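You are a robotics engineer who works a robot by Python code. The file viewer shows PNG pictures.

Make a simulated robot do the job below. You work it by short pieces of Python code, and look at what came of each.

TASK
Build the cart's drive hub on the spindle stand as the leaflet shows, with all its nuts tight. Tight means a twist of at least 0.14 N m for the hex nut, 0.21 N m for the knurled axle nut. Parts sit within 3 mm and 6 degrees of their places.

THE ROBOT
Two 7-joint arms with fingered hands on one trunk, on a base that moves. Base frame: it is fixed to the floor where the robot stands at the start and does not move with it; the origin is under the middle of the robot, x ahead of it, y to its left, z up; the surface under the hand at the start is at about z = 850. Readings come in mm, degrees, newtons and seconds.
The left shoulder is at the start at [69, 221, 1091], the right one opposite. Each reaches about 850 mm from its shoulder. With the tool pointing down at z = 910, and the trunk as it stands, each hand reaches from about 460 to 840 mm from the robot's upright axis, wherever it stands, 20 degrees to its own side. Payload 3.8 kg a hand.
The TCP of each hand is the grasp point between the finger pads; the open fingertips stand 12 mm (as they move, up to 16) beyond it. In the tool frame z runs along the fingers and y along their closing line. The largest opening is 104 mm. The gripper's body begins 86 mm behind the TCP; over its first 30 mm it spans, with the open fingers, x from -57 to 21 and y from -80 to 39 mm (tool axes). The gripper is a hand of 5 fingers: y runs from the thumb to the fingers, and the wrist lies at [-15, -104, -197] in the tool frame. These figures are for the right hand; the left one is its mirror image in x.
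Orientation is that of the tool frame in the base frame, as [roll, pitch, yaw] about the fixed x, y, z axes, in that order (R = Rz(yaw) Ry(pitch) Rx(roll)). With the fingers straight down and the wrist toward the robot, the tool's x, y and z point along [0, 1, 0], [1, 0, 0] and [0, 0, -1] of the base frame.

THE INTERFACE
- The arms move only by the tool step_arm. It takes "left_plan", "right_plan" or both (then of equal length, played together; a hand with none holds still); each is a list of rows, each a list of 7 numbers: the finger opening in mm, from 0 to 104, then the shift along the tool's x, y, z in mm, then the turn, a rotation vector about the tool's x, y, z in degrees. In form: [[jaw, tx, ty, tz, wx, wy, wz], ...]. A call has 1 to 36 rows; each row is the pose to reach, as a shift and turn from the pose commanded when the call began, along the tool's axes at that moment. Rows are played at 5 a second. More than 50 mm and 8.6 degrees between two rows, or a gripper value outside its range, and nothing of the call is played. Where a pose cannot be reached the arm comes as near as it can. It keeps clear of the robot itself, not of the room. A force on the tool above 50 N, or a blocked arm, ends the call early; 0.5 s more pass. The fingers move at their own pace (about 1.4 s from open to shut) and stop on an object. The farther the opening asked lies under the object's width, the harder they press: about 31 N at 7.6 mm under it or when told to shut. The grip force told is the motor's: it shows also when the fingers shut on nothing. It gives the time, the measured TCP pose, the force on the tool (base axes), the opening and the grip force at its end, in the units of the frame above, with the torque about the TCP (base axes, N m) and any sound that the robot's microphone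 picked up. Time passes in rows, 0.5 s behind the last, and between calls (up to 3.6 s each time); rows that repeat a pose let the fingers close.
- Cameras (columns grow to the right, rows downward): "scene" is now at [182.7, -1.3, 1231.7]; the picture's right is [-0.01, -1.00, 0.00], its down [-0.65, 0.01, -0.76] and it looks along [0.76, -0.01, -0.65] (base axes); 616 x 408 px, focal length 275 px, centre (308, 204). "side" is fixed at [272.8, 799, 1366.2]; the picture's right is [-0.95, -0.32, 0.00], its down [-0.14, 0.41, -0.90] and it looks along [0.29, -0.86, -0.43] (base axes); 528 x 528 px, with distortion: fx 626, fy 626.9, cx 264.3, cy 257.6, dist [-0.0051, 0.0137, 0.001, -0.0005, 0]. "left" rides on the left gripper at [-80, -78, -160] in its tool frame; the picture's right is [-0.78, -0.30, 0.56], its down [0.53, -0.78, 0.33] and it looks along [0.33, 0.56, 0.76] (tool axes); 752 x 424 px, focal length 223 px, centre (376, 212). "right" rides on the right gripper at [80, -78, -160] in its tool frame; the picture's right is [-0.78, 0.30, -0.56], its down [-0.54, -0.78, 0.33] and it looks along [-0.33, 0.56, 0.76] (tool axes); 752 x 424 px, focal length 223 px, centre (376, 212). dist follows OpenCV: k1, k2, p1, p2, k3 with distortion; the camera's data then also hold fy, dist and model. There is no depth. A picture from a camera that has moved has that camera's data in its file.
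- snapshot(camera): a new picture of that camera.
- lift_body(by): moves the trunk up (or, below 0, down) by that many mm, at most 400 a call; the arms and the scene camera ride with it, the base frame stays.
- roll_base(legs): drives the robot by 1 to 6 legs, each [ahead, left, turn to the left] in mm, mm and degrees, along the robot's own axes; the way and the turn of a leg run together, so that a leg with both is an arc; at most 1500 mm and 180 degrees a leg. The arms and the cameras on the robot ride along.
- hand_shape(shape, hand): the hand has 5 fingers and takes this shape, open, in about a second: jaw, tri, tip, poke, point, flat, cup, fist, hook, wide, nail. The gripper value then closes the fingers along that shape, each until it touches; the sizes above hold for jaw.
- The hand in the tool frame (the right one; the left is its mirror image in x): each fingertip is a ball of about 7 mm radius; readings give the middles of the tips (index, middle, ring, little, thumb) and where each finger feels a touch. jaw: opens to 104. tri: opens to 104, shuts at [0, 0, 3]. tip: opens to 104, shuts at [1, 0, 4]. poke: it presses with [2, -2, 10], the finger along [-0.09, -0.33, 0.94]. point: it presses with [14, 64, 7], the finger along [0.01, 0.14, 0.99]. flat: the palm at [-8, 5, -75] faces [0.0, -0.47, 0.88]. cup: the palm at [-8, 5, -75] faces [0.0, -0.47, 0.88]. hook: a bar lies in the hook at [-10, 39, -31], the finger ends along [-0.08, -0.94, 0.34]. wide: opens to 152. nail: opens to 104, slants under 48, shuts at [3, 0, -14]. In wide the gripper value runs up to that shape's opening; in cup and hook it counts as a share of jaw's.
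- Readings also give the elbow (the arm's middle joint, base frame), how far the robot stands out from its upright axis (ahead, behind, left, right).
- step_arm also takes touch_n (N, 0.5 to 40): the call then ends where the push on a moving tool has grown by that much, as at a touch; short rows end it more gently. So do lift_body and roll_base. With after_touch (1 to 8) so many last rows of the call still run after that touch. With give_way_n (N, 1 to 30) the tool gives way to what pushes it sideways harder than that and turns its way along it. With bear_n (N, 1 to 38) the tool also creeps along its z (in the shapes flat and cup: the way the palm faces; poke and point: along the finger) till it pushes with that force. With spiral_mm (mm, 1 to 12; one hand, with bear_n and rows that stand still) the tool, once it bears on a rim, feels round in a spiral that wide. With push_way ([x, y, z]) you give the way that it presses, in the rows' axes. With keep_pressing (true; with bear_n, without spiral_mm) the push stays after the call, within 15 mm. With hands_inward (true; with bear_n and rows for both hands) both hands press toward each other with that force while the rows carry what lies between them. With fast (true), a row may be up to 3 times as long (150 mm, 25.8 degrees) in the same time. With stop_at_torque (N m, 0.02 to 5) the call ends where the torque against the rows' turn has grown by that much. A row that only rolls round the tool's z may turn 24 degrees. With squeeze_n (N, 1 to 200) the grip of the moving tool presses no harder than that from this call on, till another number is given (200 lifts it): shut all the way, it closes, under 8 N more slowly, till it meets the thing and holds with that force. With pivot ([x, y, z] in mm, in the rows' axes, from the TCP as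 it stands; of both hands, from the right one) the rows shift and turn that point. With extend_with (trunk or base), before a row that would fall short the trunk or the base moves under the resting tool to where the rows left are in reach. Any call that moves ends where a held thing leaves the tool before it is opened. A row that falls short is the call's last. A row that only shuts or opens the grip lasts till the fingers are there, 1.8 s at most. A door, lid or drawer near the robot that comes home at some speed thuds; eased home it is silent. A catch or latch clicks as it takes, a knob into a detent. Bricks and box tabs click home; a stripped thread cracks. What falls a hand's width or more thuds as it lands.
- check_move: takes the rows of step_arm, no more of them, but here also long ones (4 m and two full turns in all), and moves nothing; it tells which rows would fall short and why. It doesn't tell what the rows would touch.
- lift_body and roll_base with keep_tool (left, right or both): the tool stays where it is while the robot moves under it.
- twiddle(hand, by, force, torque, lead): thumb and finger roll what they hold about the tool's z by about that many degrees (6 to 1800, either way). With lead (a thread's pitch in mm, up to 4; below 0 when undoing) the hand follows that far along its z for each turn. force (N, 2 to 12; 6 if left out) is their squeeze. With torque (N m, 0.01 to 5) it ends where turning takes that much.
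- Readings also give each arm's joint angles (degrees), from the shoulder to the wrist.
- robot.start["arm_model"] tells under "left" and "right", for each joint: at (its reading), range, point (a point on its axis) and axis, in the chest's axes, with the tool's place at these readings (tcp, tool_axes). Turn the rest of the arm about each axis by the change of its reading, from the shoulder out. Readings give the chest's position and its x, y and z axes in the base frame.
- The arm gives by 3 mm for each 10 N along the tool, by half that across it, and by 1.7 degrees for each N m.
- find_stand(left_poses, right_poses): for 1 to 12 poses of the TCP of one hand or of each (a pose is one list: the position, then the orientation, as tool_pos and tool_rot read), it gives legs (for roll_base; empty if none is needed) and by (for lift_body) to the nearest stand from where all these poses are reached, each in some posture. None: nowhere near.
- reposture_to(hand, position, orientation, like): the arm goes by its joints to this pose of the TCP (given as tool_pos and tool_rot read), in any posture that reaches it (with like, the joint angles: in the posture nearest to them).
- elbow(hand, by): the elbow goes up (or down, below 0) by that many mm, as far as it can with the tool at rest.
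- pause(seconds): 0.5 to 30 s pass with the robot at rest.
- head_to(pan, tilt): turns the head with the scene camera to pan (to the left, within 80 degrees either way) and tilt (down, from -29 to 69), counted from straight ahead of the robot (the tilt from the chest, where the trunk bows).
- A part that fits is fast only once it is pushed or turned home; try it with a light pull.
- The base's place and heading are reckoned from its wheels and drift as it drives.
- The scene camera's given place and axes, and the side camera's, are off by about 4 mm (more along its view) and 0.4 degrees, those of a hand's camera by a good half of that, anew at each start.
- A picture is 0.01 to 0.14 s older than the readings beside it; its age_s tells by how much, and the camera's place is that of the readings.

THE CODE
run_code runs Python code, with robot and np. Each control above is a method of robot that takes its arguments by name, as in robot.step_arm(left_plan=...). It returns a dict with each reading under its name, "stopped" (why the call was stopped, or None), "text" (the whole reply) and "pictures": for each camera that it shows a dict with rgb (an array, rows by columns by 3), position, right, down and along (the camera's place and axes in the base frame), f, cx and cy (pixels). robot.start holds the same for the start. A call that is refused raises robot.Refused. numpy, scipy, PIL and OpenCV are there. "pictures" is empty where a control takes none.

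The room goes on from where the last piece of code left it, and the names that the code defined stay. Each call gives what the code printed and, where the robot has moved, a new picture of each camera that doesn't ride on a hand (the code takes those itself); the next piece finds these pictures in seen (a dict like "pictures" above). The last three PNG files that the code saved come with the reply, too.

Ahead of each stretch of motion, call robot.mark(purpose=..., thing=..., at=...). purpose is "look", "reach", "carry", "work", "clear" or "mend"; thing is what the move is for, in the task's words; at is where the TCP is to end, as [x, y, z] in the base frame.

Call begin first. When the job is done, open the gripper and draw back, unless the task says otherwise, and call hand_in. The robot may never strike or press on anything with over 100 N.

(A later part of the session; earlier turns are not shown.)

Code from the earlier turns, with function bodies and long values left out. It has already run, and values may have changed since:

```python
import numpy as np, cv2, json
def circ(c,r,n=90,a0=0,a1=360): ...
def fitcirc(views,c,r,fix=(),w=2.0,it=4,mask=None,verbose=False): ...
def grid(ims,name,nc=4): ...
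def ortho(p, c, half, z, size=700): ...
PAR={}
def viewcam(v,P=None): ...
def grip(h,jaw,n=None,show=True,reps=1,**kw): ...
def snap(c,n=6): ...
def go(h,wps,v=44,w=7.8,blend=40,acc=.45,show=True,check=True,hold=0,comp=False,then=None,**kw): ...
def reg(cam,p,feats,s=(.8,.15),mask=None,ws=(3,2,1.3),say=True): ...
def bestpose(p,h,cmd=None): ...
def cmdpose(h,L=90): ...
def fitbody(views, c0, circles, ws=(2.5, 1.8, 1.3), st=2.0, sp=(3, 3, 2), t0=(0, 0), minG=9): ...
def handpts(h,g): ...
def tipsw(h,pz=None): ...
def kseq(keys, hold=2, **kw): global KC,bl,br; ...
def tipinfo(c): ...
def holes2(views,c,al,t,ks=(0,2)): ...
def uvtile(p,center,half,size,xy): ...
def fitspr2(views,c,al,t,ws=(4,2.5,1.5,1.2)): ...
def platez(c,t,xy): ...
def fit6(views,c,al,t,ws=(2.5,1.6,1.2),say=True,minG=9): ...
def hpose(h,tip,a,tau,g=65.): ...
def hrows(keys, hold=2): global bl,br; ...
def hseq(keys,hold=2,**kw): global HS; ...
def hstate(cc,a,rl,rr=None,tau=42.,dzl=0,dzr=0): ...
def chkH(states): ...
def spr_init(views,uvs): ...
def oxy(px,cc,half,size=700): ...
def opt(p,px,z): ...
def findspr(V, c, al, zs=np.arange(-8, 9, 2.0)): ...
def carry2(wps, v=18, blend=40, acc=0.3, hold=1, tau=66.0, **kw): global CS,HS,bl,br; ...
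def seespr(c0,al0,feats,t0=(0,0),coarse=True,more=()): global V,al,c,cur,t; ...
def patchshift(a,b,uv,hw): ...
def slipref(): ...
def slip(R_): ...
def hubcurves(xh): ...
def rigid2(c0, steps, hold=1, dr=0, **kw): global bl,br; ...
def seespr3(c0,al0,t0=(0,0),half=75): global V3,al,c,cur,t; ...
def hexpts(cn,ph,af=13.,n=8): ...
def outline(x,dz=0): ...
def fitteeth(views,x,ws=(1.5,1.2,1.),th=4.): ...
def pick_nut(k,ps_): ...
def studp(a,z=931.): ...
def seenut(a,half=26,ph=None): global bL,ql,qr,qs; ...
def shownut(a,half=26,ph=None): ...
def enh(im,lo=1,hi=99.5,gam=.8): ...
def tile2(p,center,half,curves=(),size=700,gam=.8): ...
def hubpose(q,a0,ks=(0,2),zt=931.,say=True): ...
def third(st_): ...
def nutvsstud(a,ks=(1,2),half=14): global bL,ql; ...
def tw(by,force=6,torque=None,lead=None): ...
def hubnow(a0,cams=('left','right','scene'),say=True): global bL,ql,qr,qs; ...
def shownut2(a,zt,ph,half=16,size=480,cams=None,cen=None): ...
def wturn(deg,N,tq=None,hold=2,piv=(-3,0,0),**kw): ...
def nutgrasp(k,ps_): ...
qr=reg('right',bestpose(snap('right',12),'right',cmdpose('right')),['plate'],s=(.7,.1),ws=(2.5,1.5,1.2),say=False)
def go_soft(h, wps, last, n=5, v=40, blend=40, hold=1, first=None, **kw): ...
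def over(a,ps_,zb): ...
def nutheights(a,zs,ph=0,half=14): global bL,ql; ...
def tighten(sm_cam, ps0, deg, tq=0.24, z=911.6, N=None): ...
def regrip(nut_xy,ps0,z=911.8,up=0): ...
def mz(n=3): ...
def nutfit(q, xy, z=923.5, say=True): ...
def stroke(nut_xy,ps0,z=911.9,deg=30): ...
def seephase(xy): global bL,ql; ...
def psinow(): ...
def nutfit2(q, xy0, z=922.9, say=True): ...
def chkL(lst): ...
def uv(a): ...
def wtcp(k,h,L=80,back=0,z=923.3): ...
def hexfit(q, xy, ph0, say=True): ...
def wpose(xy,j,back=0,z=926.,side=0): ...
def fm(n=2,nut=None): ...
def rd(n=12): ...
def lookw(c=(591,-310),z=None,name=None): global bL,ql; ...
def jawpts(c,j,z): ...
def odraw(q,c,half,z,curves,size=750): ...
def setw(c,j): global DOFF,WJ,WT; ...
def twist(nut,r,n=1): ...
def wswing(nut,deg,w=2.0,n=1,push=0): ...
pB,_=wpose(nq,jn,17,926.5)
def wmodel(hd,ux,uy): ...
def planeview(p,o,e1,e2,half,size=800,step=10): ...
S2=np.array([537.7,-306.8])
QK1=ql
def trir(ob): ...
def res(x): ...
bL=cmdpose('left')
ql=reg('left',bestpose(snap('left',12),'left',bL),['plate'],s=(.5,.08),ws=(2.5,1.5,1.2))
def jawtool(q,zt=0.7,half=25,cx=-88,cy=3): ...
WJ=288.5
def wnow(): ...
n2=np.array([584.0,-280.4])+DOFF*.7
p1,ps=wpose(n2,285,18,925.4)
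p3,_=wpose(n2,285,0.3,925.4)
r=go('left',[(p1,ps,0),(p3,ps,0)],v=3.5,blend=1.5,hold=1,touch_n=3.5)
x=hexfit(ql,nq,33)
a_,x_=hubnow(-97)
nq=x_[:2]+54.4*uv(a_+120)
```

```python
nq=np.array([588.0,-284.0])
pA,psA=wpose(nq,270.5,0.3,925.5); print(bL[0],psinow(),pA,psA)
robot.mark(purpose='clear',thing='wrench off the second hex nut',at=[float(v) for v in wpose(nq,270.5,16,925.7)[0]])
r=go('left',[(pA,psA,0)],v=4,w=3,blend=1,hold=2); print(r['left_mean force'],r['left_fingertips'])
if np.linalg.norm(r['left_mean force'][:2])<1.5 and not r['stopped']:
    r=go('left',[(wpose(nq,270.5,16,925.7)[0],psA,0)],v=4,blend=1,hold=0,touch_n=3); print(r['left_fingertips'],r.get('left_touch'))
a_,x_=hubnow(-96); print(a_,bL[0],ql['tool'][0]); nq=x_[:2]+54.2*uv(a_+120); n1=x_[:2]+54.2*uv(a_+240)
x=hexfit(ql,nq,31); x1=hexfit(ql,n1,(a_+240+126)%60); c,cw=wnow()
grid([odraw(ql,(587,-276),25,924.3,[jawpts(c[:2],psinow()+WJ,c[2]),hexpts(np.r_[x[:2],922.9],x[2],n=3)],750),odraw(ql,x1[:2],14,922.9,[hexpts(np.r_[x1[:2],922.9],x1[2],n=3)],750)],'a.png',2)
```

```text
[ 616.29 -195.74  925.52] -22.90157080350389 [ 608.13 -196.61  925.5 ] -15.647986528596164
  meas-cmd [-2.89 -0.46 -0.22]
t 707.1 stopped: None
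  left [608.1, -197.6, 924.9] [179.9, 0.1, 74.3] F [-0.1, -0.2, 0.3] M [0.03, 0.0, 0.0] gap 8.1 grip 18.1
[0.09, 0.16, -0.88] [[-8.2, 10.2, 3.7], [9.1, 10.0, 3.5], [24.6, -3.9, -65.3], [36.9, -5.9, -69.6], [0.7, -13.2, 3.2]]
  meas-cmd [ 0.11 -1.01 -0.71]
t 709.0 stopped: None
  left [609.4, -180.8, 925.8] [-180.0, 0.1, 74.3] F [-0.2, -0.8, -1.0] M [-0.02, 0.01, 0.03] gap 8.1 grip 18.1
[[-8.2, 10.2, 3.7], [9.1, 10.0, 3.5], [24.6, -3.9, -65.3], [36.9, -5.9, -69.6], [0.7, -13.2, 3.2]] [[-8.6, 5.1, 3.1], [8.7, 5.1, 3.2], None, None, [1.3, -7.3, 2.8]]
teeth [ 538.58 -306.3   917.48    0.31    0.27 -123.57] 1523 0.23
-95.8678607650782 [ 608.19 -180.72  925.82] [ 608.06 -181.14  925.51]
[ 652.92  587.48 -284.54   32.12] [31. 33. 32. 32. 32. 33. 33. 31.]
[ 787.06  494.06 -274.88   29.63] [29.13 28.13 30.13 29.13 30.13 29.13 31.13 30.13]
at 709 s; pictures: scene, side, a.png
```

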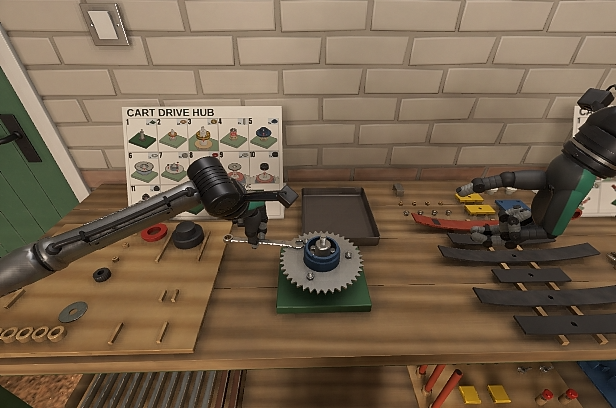

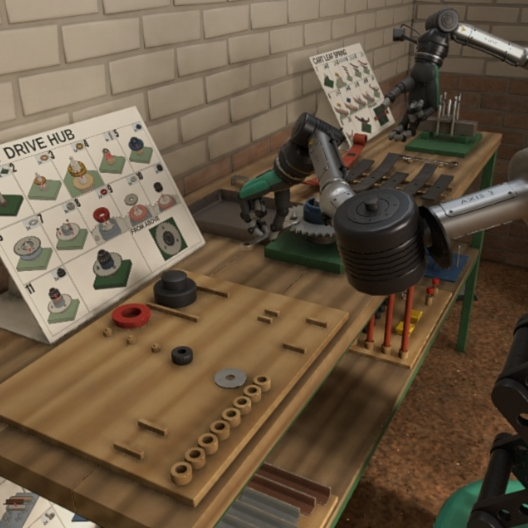

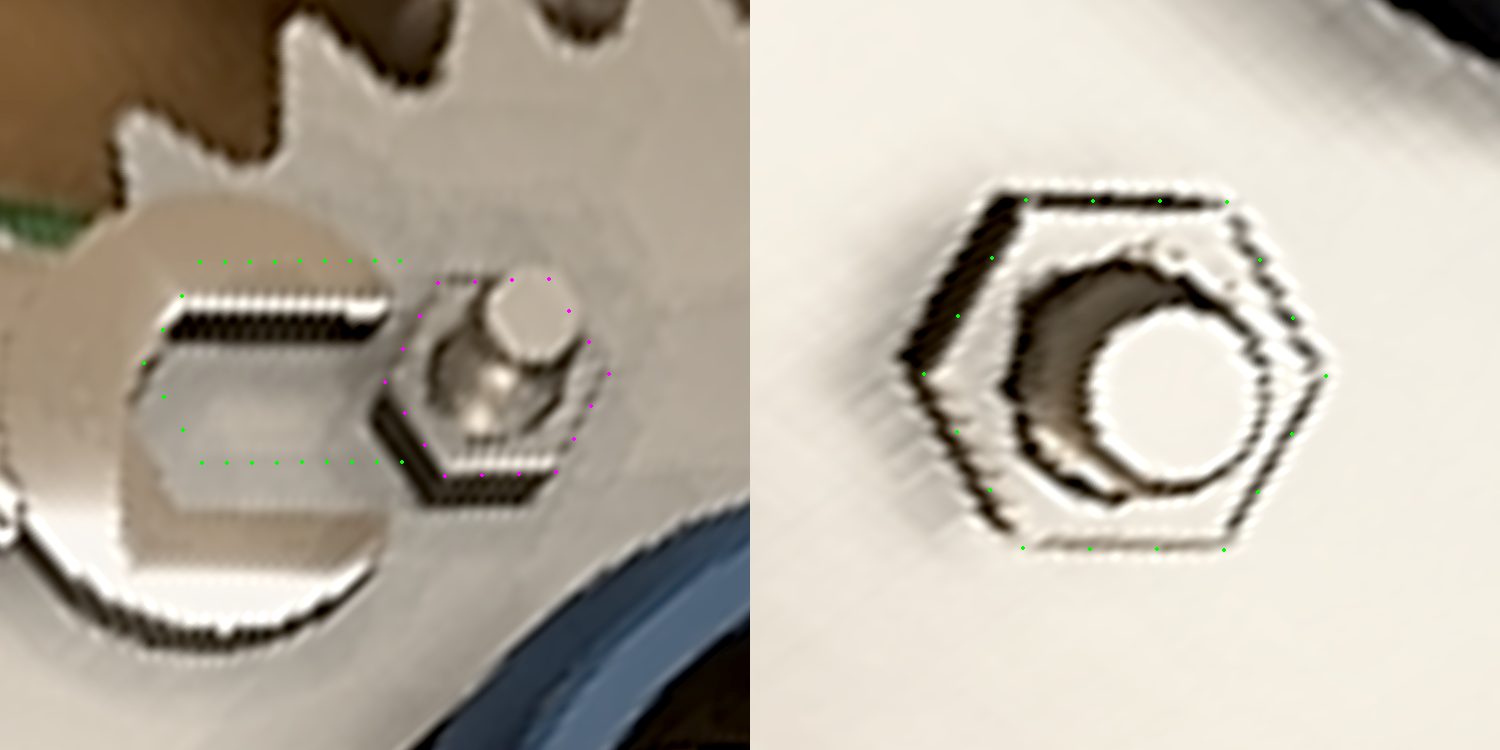

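```python
setw((584.7,-266.7),269.0)
n1=np.array([494.1,-274.8]); j1=269.6
pC,psC=wpose((578,-246),269,0,930); pD,psD=wpose((505,-243),j1,0,930); pF,psE=wpose(n1,j1,19,925.6)
robot.mark(purpose='carry',thing='wrench to the first hex nut',at=[float(v) for v in pF])
r=go('left',[(pC,psC,0),(pD,psD,0),(pF,psE,0)],v=18,blend=14,hold=1)
print(r['left_fingertips'],r.get('left_touch'))
a_,x_=hubnow(-96); print(a_,bL[0],ql['tool'][0]); x1=hexfit(ql,n1,29.6); c,cw=wnow(); print(c,psinow()+WJ)
grid([odraw(ql,(494,-265),25,c[2],[jawpts(c[:2],psinow()+WJ,c[2]),hexpts(np.r_[x1[:2],922.9],x1[2],n=3)],750)],'a.png',1)
```

```text
[-88.69   0.51] 284.60055551280203 -15.600555512802055 [0.13 0.42]
  meas-cmd [ 1.21 -0.08 -0.02]
t 711.1 stopped: None
  left [516.9, -170.5, 925.0] [-180.0, 0.2, 75.3] F [-0.6, 0.6, -0.7] M [-0.01, 0.0, 0.0] gap 8.2 grip 18.5
[[-8.2, 10.2, 3.7], [9.1, 10.0, 3.5], [24.6, -3.9, -65.3], [36.9, -5.9, -69.6], [0.0, -13.0, 2.9]] [[-8.2, 5.9, 4.5], [8.3, 4.2, 3.4], None, None, [0.1, -8.0, 2.7]]
teeth [ 539.02 -306.01  916.73   -0.05    0.11 -123.65] 1537 0.19
-95.94649575110361 [ 516.68 -170.27  925.4 ] [ 517.58 -170.64  925.37]
[ 722.68  494.29 -274.22   29.22] [29.6 28.6 27.6 28.6 30.6 27.6 28.6 32.6]
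[ 495.57 -256.56  924.17] 269.90055551280204
at 711 s; pictures: scene, side, a.png
```

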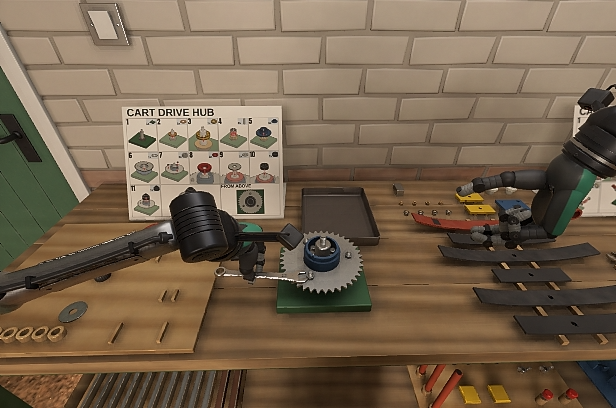

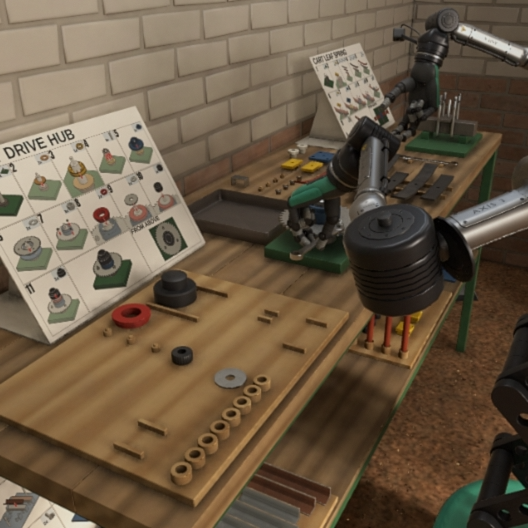

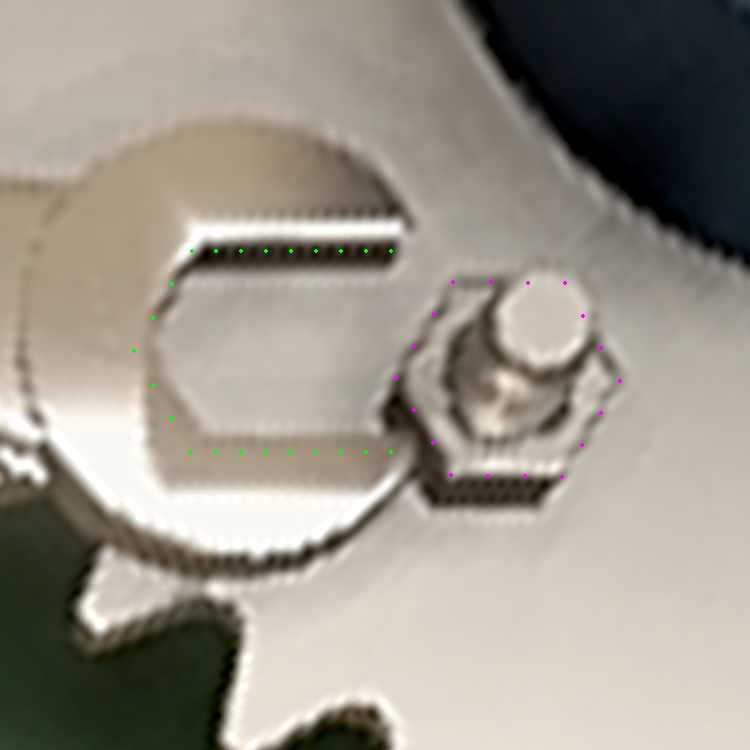

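```python
setw((496.8,-257.5),270.3)
n1=np.array([494.35,-274.2])+DOFF
p1,ps=wpose(n1,269.5,16.5,925.5); p3,_=wpose(n1,269.5,0.0,925.5); print(p1,p3,ps)
robot.mark(purpose='work',thing='wrench onto the first hex nut',at=[float(v) for v in p3])
r=go('left',[(p1,ps,0),(p3,ps,0)],v=3.2,blend=1,hold=1,touch_n=3.5)
print(r['left_fingertips'],r.get('left_touch'),r.get('left_mean force'))
a_,x_=hubnow(-96); print(a_,bL[0],ql['tool'][0])
grid([odraw(ql,(494,-270),25,924.3,[],800)],'a.png',1)
```

```text
[-89.28   2.37] 285.27876377057254 -14.97876377057251 [-0.9   0.37]
[ 515.58 -170.77  925.5 ] [ 515.44 -187.27  925.5 ] -15.778763770572539
  meas-cmd [ 0.22 -0.23 -0.4 ]
t 713.3 stopped: None
  left [514.4, -186.9, 925.6] [-180.0, 0.1, 74.2] F [1.1, 0.7, -0.7] M [-0.01, 0.0, 0.03] gap 8.2 grip 18.0
[[-8.2, 10.2, 3.7], [9.1, 10.0, 3.5], [24.6, -3.9, -65.3], [36.9, -5.9, -69.6], [0.0, -13.0, 2.9]] [[-7.1, 6.2, 3.7], [9.4, 5.5, 2.4], None, None, [0.0, -8.1, 3.0]] None
teeth [ 538.2  -305.75  917.7    -0.05    0.28 -123.08] 1625 0.21
-95.3770216373247 [ 515.48 -187.15  925.44] [ 515.32 -187.53  925.04]
at 713 s; pictures: scene, side, a.png
```

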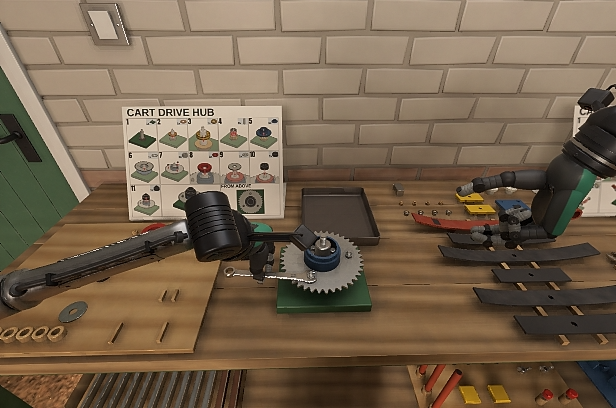

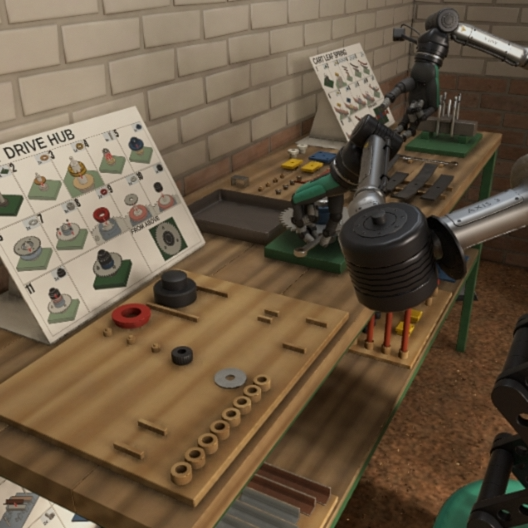

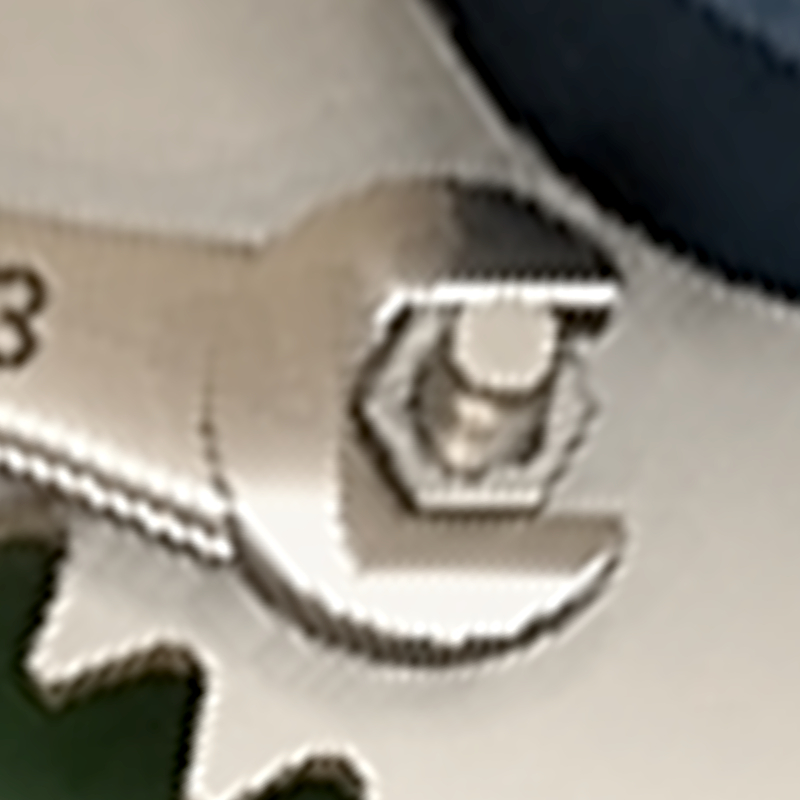

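```python
robot.mark(purpose='work',thing='first hex nut (tighten with the wrench)',at=[541.,-198.,925.4])
n1=np.array([493.8,-274.6])
T=wswing(n1,18,push=0.3,n=1)
a_,x_=hubnow(-96); print(a_,bL[0],ql['tool'][0]); nq=x_[:2]+54.4*uv(a_+240); print(nq)
grid([odraw(ql,(496,-270),25,924.3,[hexpts(np.r_[nq,922.9],18,n=3)],800),enh(ortho(ql,(535,-220),45,917.5,800))],'a.png',2)
```

```text
t 716.5 stopped: None
  left [540.4, -197.8, 926.8] [-179.7, -0.2, 56.3] F [-0.8, 4.2, -1.3] M [-0.01, -0.02, 0.01] gap 7.9 grip 17.9
  F [[-0.58, 3.56, -0.83], [-0.61, 3.86, -0.19]] Mz [0.01, 0.04] twist on the nut 0.244 [[-8.2, 10.2, 3.7], [8.5, 8.9, 3.5], [0.0, -13.0, 2.9]]
teeth [ 539.28 -307.21  917.14    0.08    0.06 -124.75] 1632 0.21
-97.05362672837062 [ 541.19 -198.48  925.57] [ 541.84 -197.86  926.02]
[ 495.87 -274.43]
at 717 s; pictures: scene, side, a.png
```

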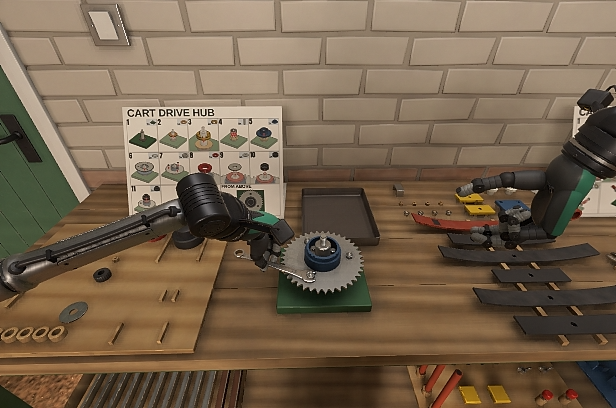

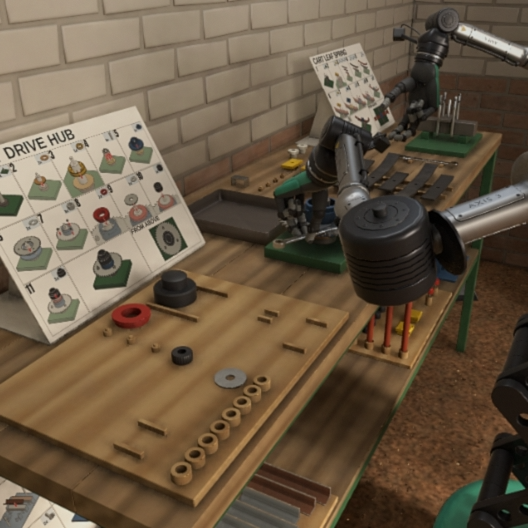

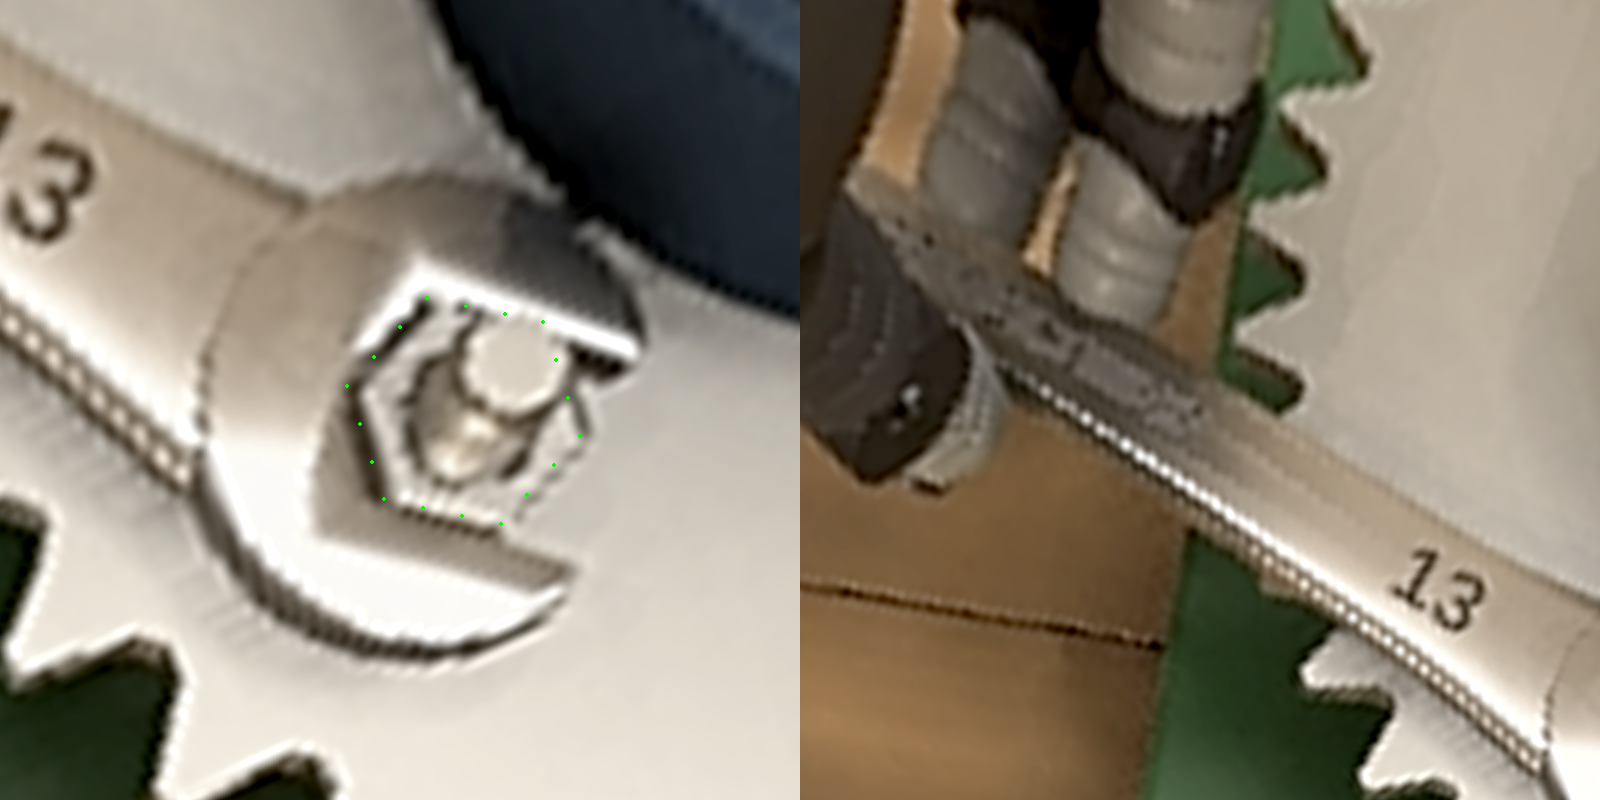

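```python
nq=np.array([495.4,-274.4])
pA,psA=wpose(nq,254.5,0.8,925.5); print(bL[0],psinow(),pA,psA)
robot.mark(purpose='clear',thing='wrench off the first hex nut',at=[float(v) for v in wpose(nq,254.5,16,925.7)[0]])
r=go('left',[(pA,psA,0)],v=4,w=3,blend=1,hold=1); print(r['left_mean force'],r['left_fingertips'])
ok=np.linalg.norm(r['left_mean force'][:2])<1.6 and not r['stopped']
if ok:
    pB=wpose(nq,254.5,16,925.7)[0]
    r=go('left',[(pB,psA,0)],v=4,blend=1,hold=0,touch_n=3); ok=not r['stopped']
if ok:
    pH,psH=wpose((463.2,-42.3),275.0,0,875.4); print(pH,psH)
    robot.mark(purpose='carry',thing='wrench back to its battens',at=[float(v) for v in pH])
    r=go_soft('left',[(pB+[-2,25,8],psA+2,0),((490,-20,930),psH-3,0),(pH+[0,-3,28],psH,0)],(pH+[0,0,7],psH,0),n=3,v=34,blend=25,hold=0)
    print(r['left_fingertips'],r.get('left_touch'))
    bL=cmdpose('left'); ql=reg('left',bestpose(snap('left',12),'left',bL),['cp_t','rd_o','rd_i'],s=(.5,.08),ws=(2.5,1.5,1.2)); c,cw=wnow(); print(c,bL[0])
    sv=viewcam(dict(name='x',cam='side',p=snap('side',12),old=True))
    grid([odraw(ql,(470,0),70,c[2],cw,750),tile2(sv,c+[12,75,0],70,cw,750)],'a.png',2)
```

```text
[ 541.19 -198.48  925.57] -33.69895279500564 [ 539.26 -195.71  925.5 ] -30.77876377057254
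  meas-cmd [-0.79  0.68  1.23]
t 718.1 stopped: None
  left [539.2, -195.2, 925.4] [-179.8, -0.1, 59.1] F [0.2, 0.1, -0.4] M [0.01, 0.0, 0.0] gap 7.9 grip 17.9
Traceback (most recent call last):
  File "code203", line 4, in <module>
    r=go('left',[(pA,psA,0)],v=4,w=3,blend=1,hold=1); print(r['left_mean force'],r['left_fingertips'])
                                                            ~^^^^^^^^^^^^^^^^^^^
KeyError: 'left_mean force'
at 718 s; pictures: scene, side
```

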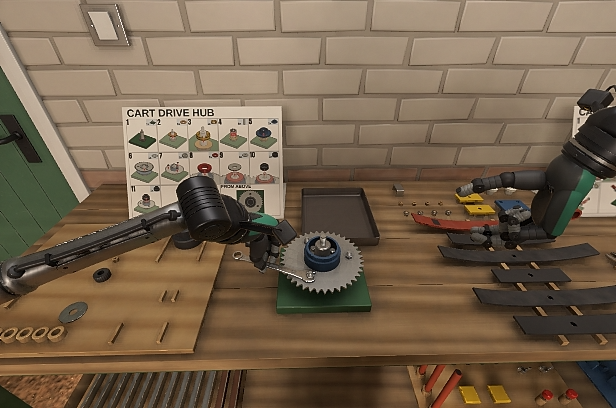

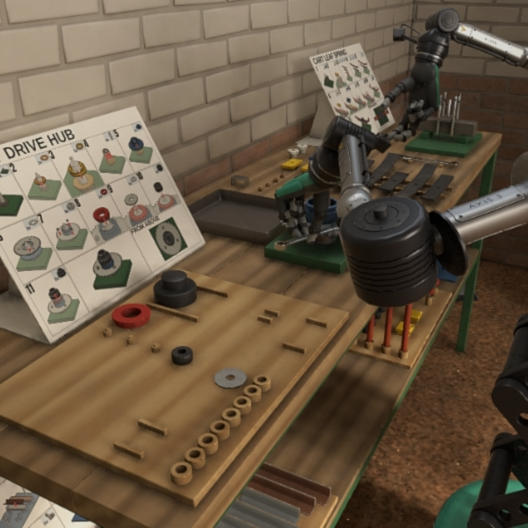

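```python
pB=wpose(nq,254.5,16,925.7)[0]
r=go('left',[(pB,psA,0)],v=4,blend=1,hold=0,touch_n=3); ok=not r['stopped']
if ok:
    pH,psH=wpose((463.2,-42.3),275.0,0,875.4); print(pH,psH)
    robot.mark(purpose='carry',thing='wrench back to its battens',at=[float(v) for v in pH])
    r=go_soft('left',[(pB+[-2,25,8],psA+2,0),((490,-20,930),psH-3,0),(pH+[0,-3,28],psH,0)],(pH+[0,0,7],psH,0),n=3,v=34,blend=25,hold=0)
    print(r['left_fingertips'],r.get('left_touch'))
    bL=cmdpose('left'); ql=reg('left',bestpose(snap('left',12),'left',bL),['cp_t','rd_o','rd_i'],s=(.5,.08),ws=(2.5,1.5,1.2)); c,cw=wnow(); print(c,bL[0])
    sv=viewcam(dict(name='x',cam='side',p=snap('side',12),old=True))
    grid([odraw(ql,(470,0),70,c[2],cw,750),tile2(sv,c+[12,75,0],70,cw,750)],'a.png',2)
```

```text
meas-cmd [-0.12  0.63  0.16]
t 719.7 stopped: None
  left [543.8, -180.9, 926.2] [-179.8, -0.1, 59.1] F [-1.0, 0.0, 0.3] M [-0.01, 0.04, -0.01] gap 7.9 grip 18.2
[476.8   45.97 875.4 ] -10.278763770572539
t 722.7 stopped: None
  left [477.2, 44.8, 882.8] [-179.8, 0.2, 79.8] F [0.0, 0.1, -0.2] M [-0.02, 0.0, -0.02] gap 7.9 grip 17.8
[[-8.2, 10.2, 3.7], [9.0, 9.1, 2.6], [24.6, -3.9, -65.3], [36.9, -5.9, -69.6], [0.0, -13.0, 2.9]] [[-8.3, 5.9, 4.4], [9.5, 5.0, 3.2], None, None, [-0.4, -8.2, 3.1]]
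 reg left [-0.09  0.21  0.1  -0.04 -0.01 -0.01] 79 0.2 [476.93  45.86 881.96]
[463.45 -42.42 880.76] [476.89  45.71 882.15]
at 723 s; pictures: scene, side, a.png
```

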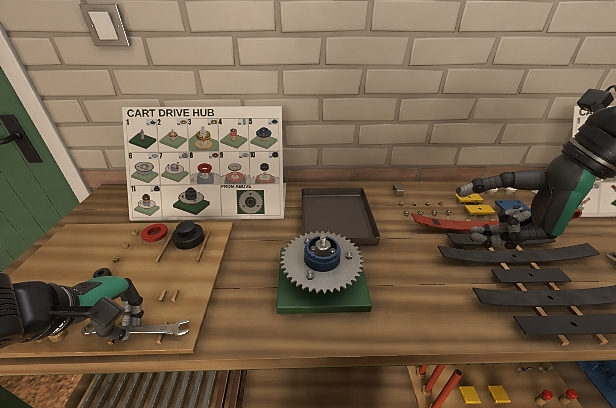

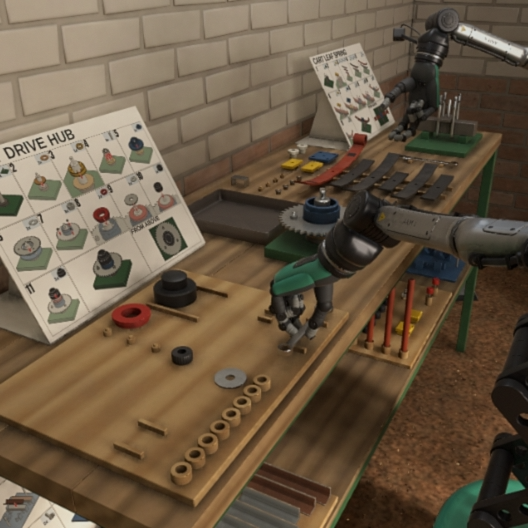

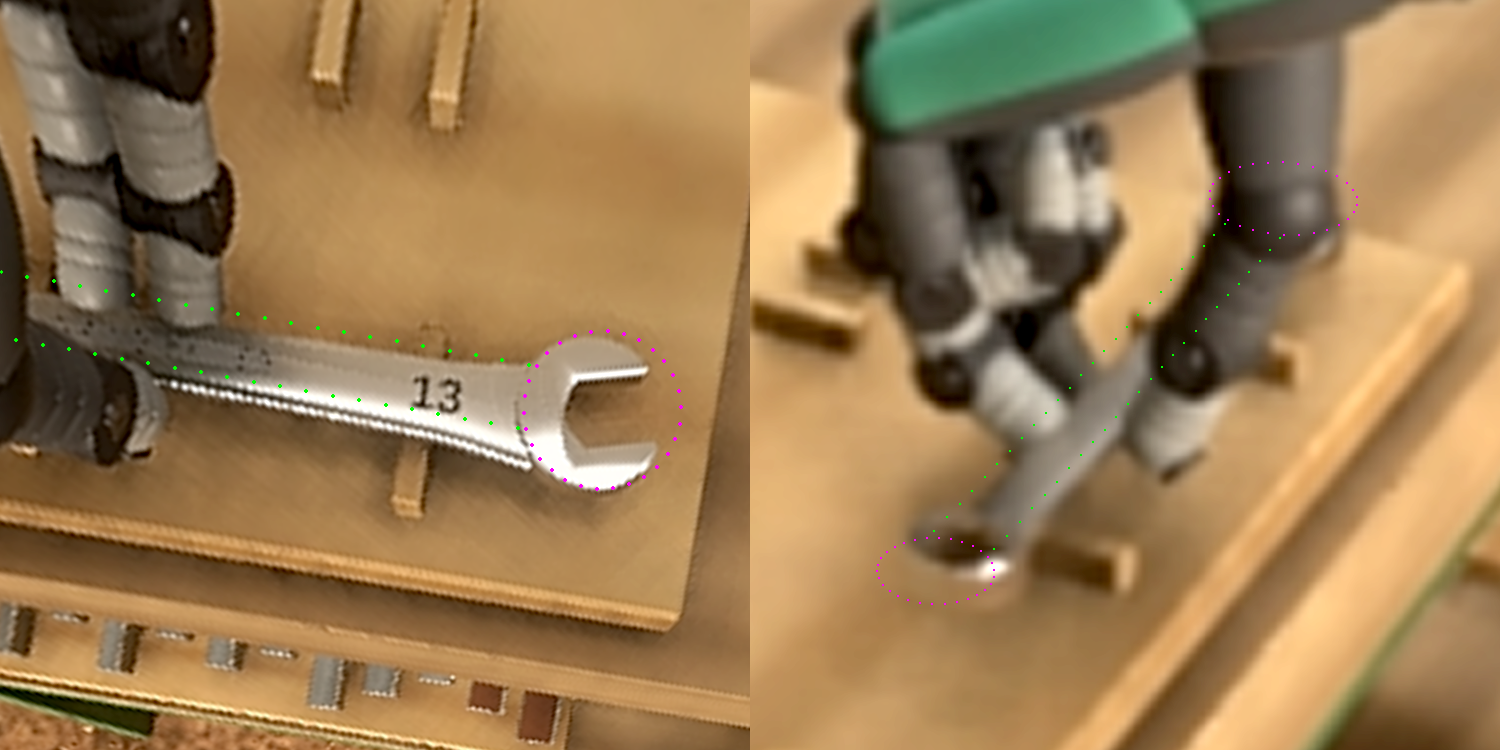

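```python
print(PAR['rd_o'],PAR['rd_i'],PAR['cp_t'])
qs=reg('scene',snap('scene',12),['cp_t','rd_o','rd_i'],s=(.5,.08),ws=(2.5,1.5,1.2))
rc=PAR['rd_o'][:3]
grid([enh(ortho(qs,(740,50),110,866,700)),tile2(sv,rc,45,[circ(rc,29.7),circ(rc-[0,0,3.5],29.7),circ(np.r_[rc[:2],862.3],27)],700),tile2(ql,rc,45,[circ(rc,29.7),circ(rc-[0,0,3.5],29.7),circ(np.r_[rc[:2],862.3],27)],700),tile2(QK1,(815,-130,960),90,(),700)],'a.png',2)
```

```text
[745.46  71.06 873.58  29.74] [745.77  71.05 874.    15.45] [712.53 -14.67 901.91  21.5 ]
 reg scene [ 0.01 -0.07  0.02  0.02  0.01  0.01] 54 0.18
at 723 s; pictures: a.png
```

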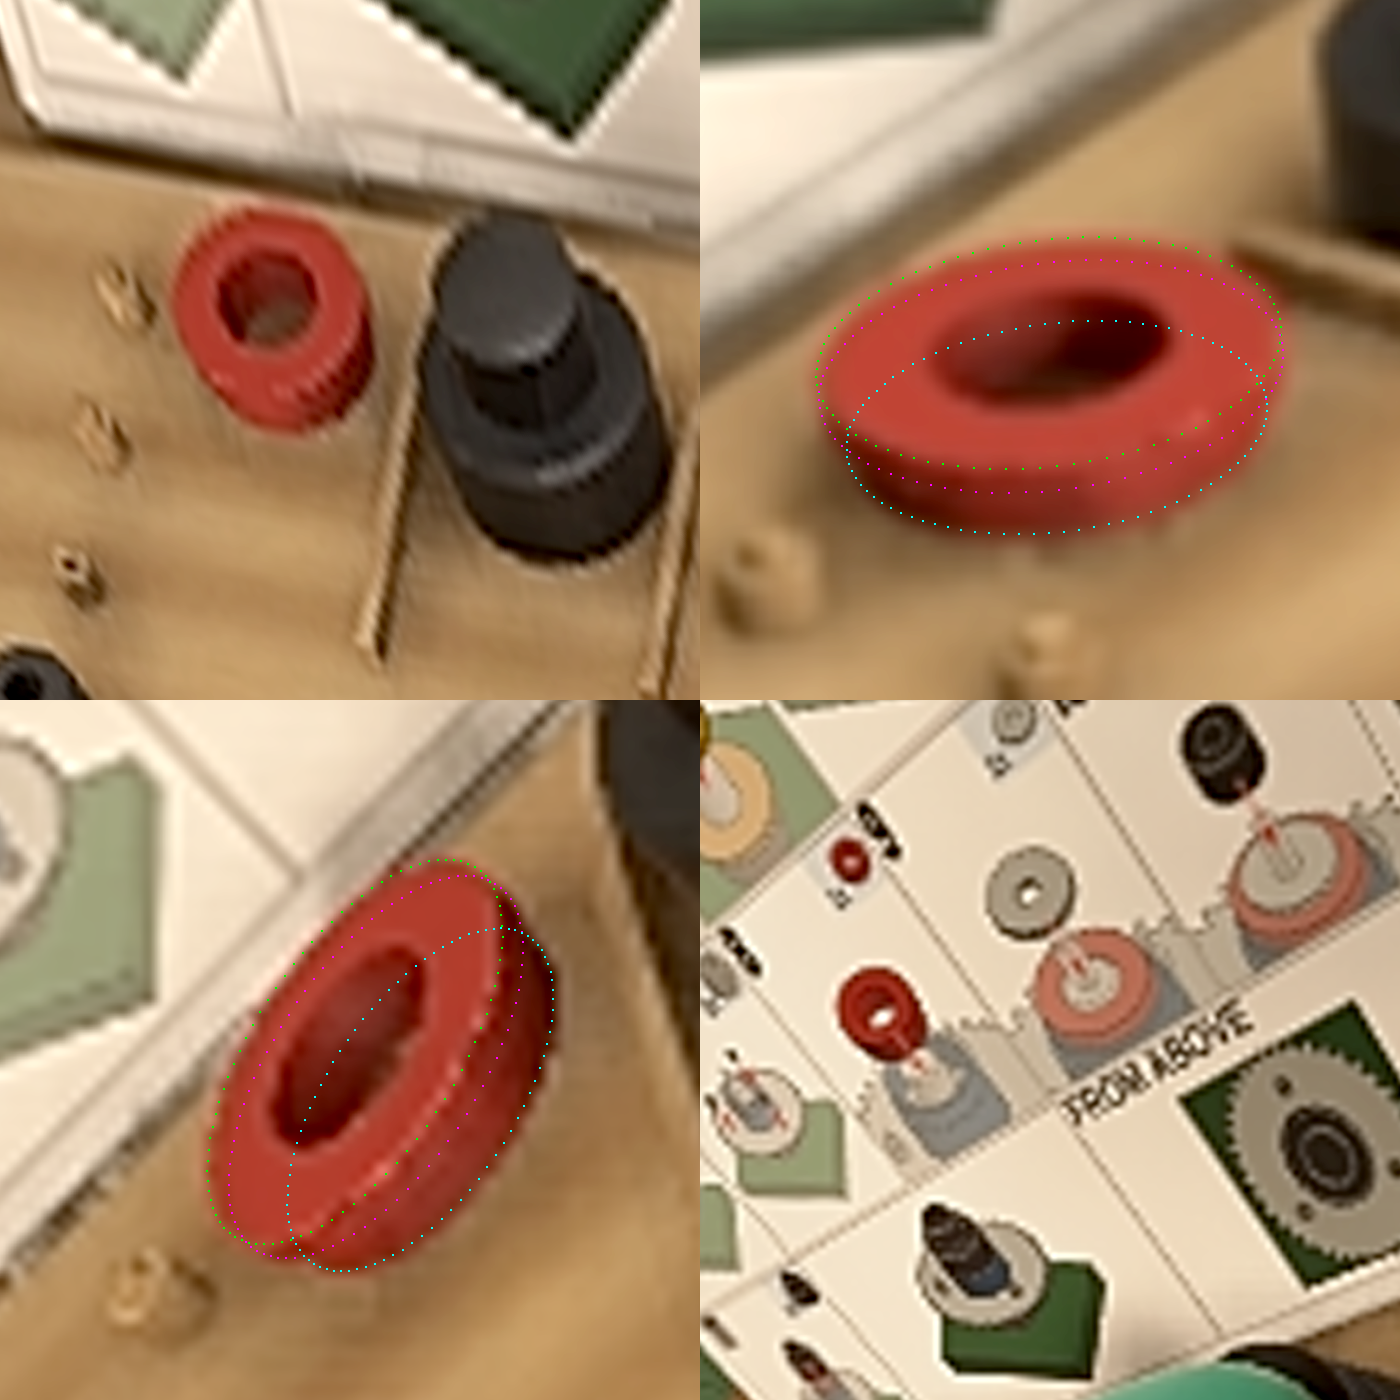

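```python
r=go('left',[(pH+[0,0,.1],psH,0)],v=3,hold=1,touch_n=2.5)
rc=np.array([745.6,71.05]); pS=np.r_[rc+.4*uv(-9.5),875.8]
robot.mark(purpose='reach',thing='red seal',at=[float(v) for v in pS])
b=cmdpose('left'); print(b[0])
r=go_soft('left',[(np.r_[b[0][:2],905],psH,26),((560,55,945),-9.5,50),((*pS[:2]-[12,0],945),-9.5,74),(pS+[0,0,22],-9.5,74)],(pS,-9.5,74),n=4,v=40,blend=30,hold=1,first=24)
print(r['left_fingertips'],r.get('left_touch'))
bL=cmdpose('left'); ql=reg('left',bestpose(snap('left',12),'left',bL),['cp_t','rd_o','rd_i'],s=(.5,.08),ws=(2.5,1.5,1.2)); print(bL[0])
sv=viewcam(dict(name='x',cam='side',p=snap('side',12),old=True)); rc3=np.r_[rc,873.7]
grid([tile2(ql,rc3,55,[circ(rc3,29.7),circ(rc3-[0,0,3.5],29.7),circ(np.r_[rc,862.3],27)],750),tile2(sv,rc3,60,[circ(rc3,29.7)],750)],'a.png',2)
```

```text
meas-cmd [ 0.31 -0.91  0.65]
t 724.1 stopped: None
  left [476.6, 46.3, 875.6] [-179.9, 0.2, 79.8] F [0.0, 1.0, -0.7] M [0.0, 0.02, 0.03] gap 8.1 grip 18.5
[476.84  45.81 875.42]
t 728.5 stopped: None
  left [746.1, 69.5, 876.2] [-179.9, -0.1, 80.4] F [-0.1, 0.6, 0.1] M [0.0, -0.01, 0.03] gap 76.6 grip 0.0
[[-8.7, 44.4, 5.5], [9.3, 43.3, 3.9], [25.1, -6.9, -54.8], [36.0, -9.5, -63.0], [-0.2, -45.0, 3.3]] None
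 reg left [ 0.6   0.76  0.98 -0.07  0.07 -0.03] 141 0.25 [745.58  70.7  874.49]
[746.2   71.13 875.63]
at 729 s; pictures: scene, side, a.png
```

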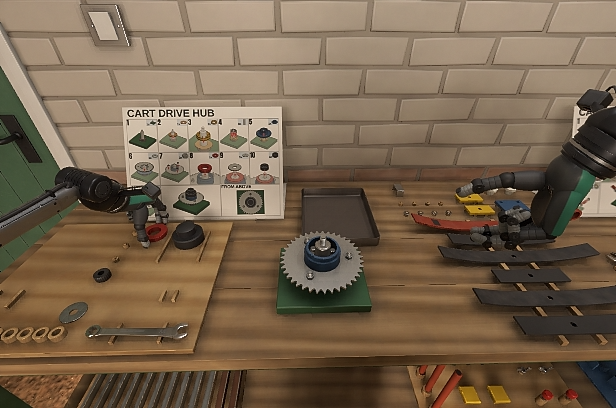

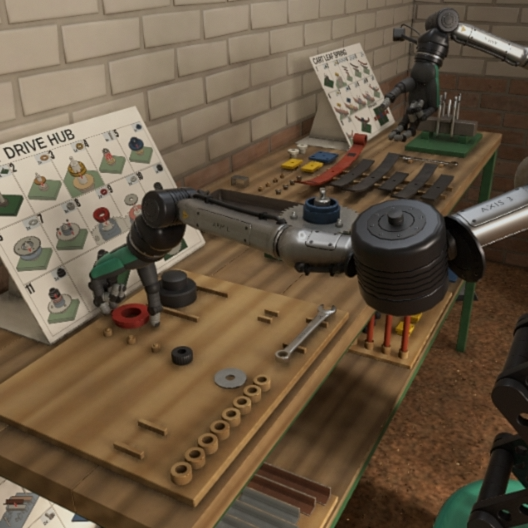

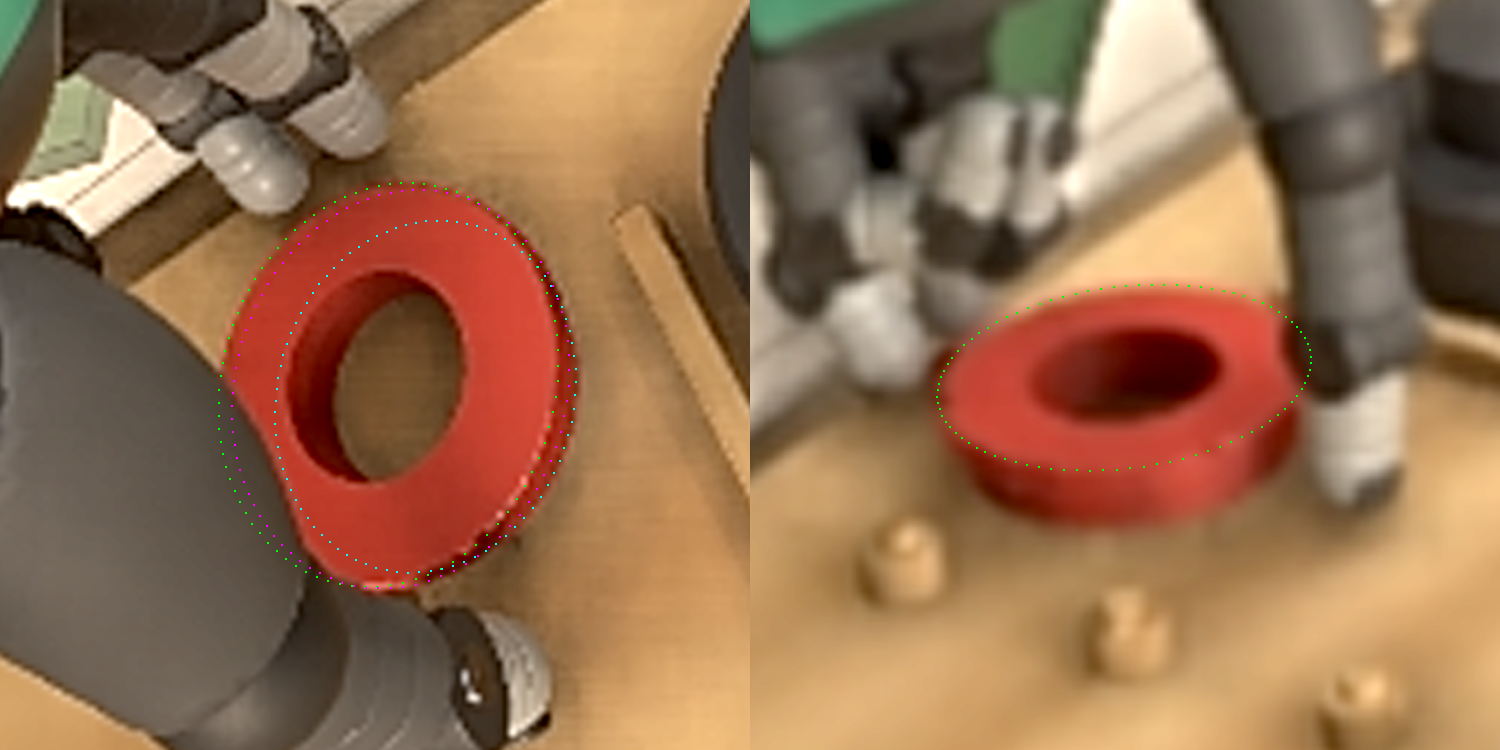

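```python
r=grip('left',40,8,reps=3)
bL=cmdpose('left'); pl=bestpose(snap('left',14),'left',bL); tp,tR=pl['best']; print(tp,bL[0])
xs,cs=fitbody([pl],[745.6,71,874.5],[(0,29.7,0),(0,15.4,0),(-11.5,15.4,1)],st=1.5,sp=(3,3,1.5))
print((xs[:3]-tp)@tR)
grid([tile2(pl,xs[:3],45,cs,800)],'a.png',1)
```

```text
t 730.2 stopped: None
  left [746.2, 69.6, 876.4] [-180.0, -0.1, 80.4] F [-0.2, 0.2, 0.4] M [0.0, 0.04, 0.0] gap 51.9 grip 7.8
  tips [[-8.5, 32.6, 3.9], [9.8, 32.9, 4.9], [23.5, -7.2, -63.4], [35.5, -8.2, -68.9], [0.7, -34.7, 3.1]] ['left_touch: [[-6.5, 28.5, 4.2], [9.1, 28.6, 3.7], -, -, [0.0, -30.5, 3.1]]']
[746.09  70.52 876.12] [746.16  71.13 875.47]
body [746.8   71.09 874.73  -0.66   0.65] 143 0.2
[0.67 0.61 1.39]
at 730 s; pictures: scene, side, a.png
```

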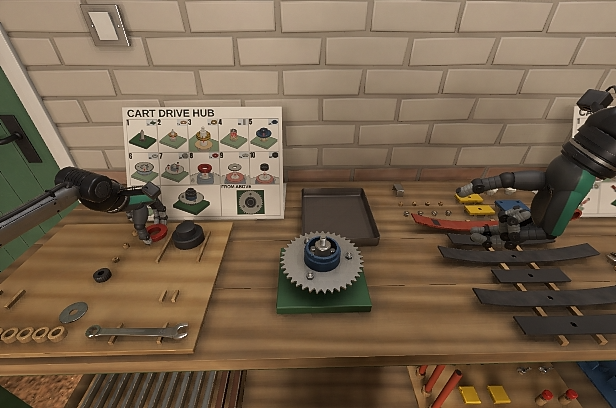

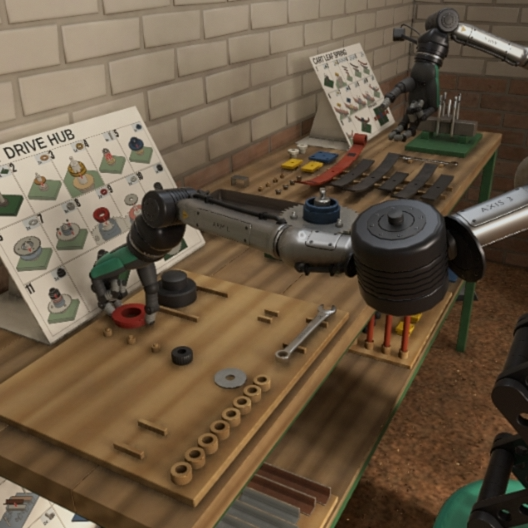

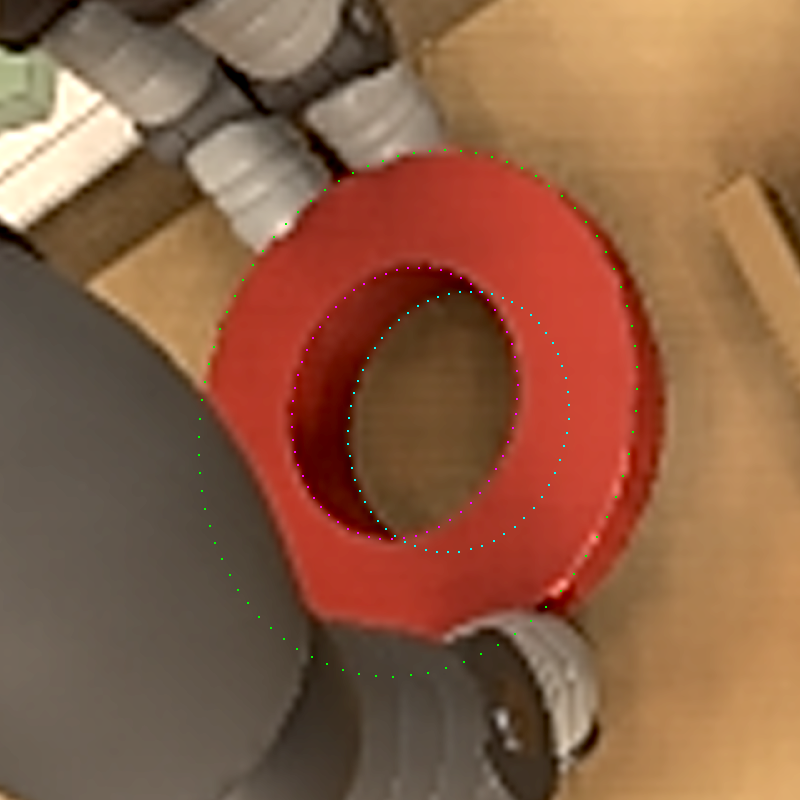

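```python
robot.mark(purpose='carry',thing='red seal into the hub',at=[537.7,-306.8,960.])
pT=np.array([537.3,-307.2])
r=go_soft('left',[((746,71,935),-9.5,40),((690,-50,1002),-9.5,40),((*(pT+[4,8]),1008),-9.5,40),((*pT,996),-9.5,40)],((*pT,974),-9.5,40),n=4,v=40,blend=25,hold=1)
print(r['left_fingertips'],r.get('left_touch'))
a_,x_=hubnow(-97); tp,tR=ql['tool']; print(a_,bL[0],tp)
xs,cs=fitbody([ql],tp+tR@[.6,.3,1.4],[(0,29.7,0),(0,15.4,0),(-11.5,15.4,1)],st=1.5,sp=(3,3,1.5)); print((xs[:3]-tp)@tR)
st=fitcirc([ql,qs,qr],np.r_[S2,977.],5.,fix=(3,),w=2.); print(st)
grid([tile2(ql,xs[:3],45,cs+[circ(st[:3],5,20)],750),tile2(qs,xs[:3],50,cs+[circ(st[:3],5,20)],750)],'a.png',2)
```

```text
t 734.6 stopped: None
  left [536.9, -307.4, 976.0] [-180.0, -0.1, 80.4] F [-0.4, 0.0, 0.6] M [0.01, 0.03, 0.0] gap 51.4 grip 8.0
[[-8.3, 32.0, 4.1], [9.1, 31.6, 4.4], [24.7, -3.7, -64.4], [37.0, -6.5, -70.5], [0.7, -34.7, 3.1]] [[-6.4, 28.4, 4.2], [9.2, 27.6, 4.2], None, None, [0.2, -30.7, 3.4]]
teeth [ 539.17 -306.91  917.87    0.1     0.01 -125.27] 1367 0.21
-97.57082429281475 [ 536.54 -306.9   973.93] [ 536.82 -308.24  975.58]
body [ 535.4  -308.33  976.77   -0.19    1.58] 135 0.24
[-0.33 -1.39 -1.19]
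[ 539.42 -306.07  975.14    5.  ]
at 735 s; pictures: scene, side, a.png
```

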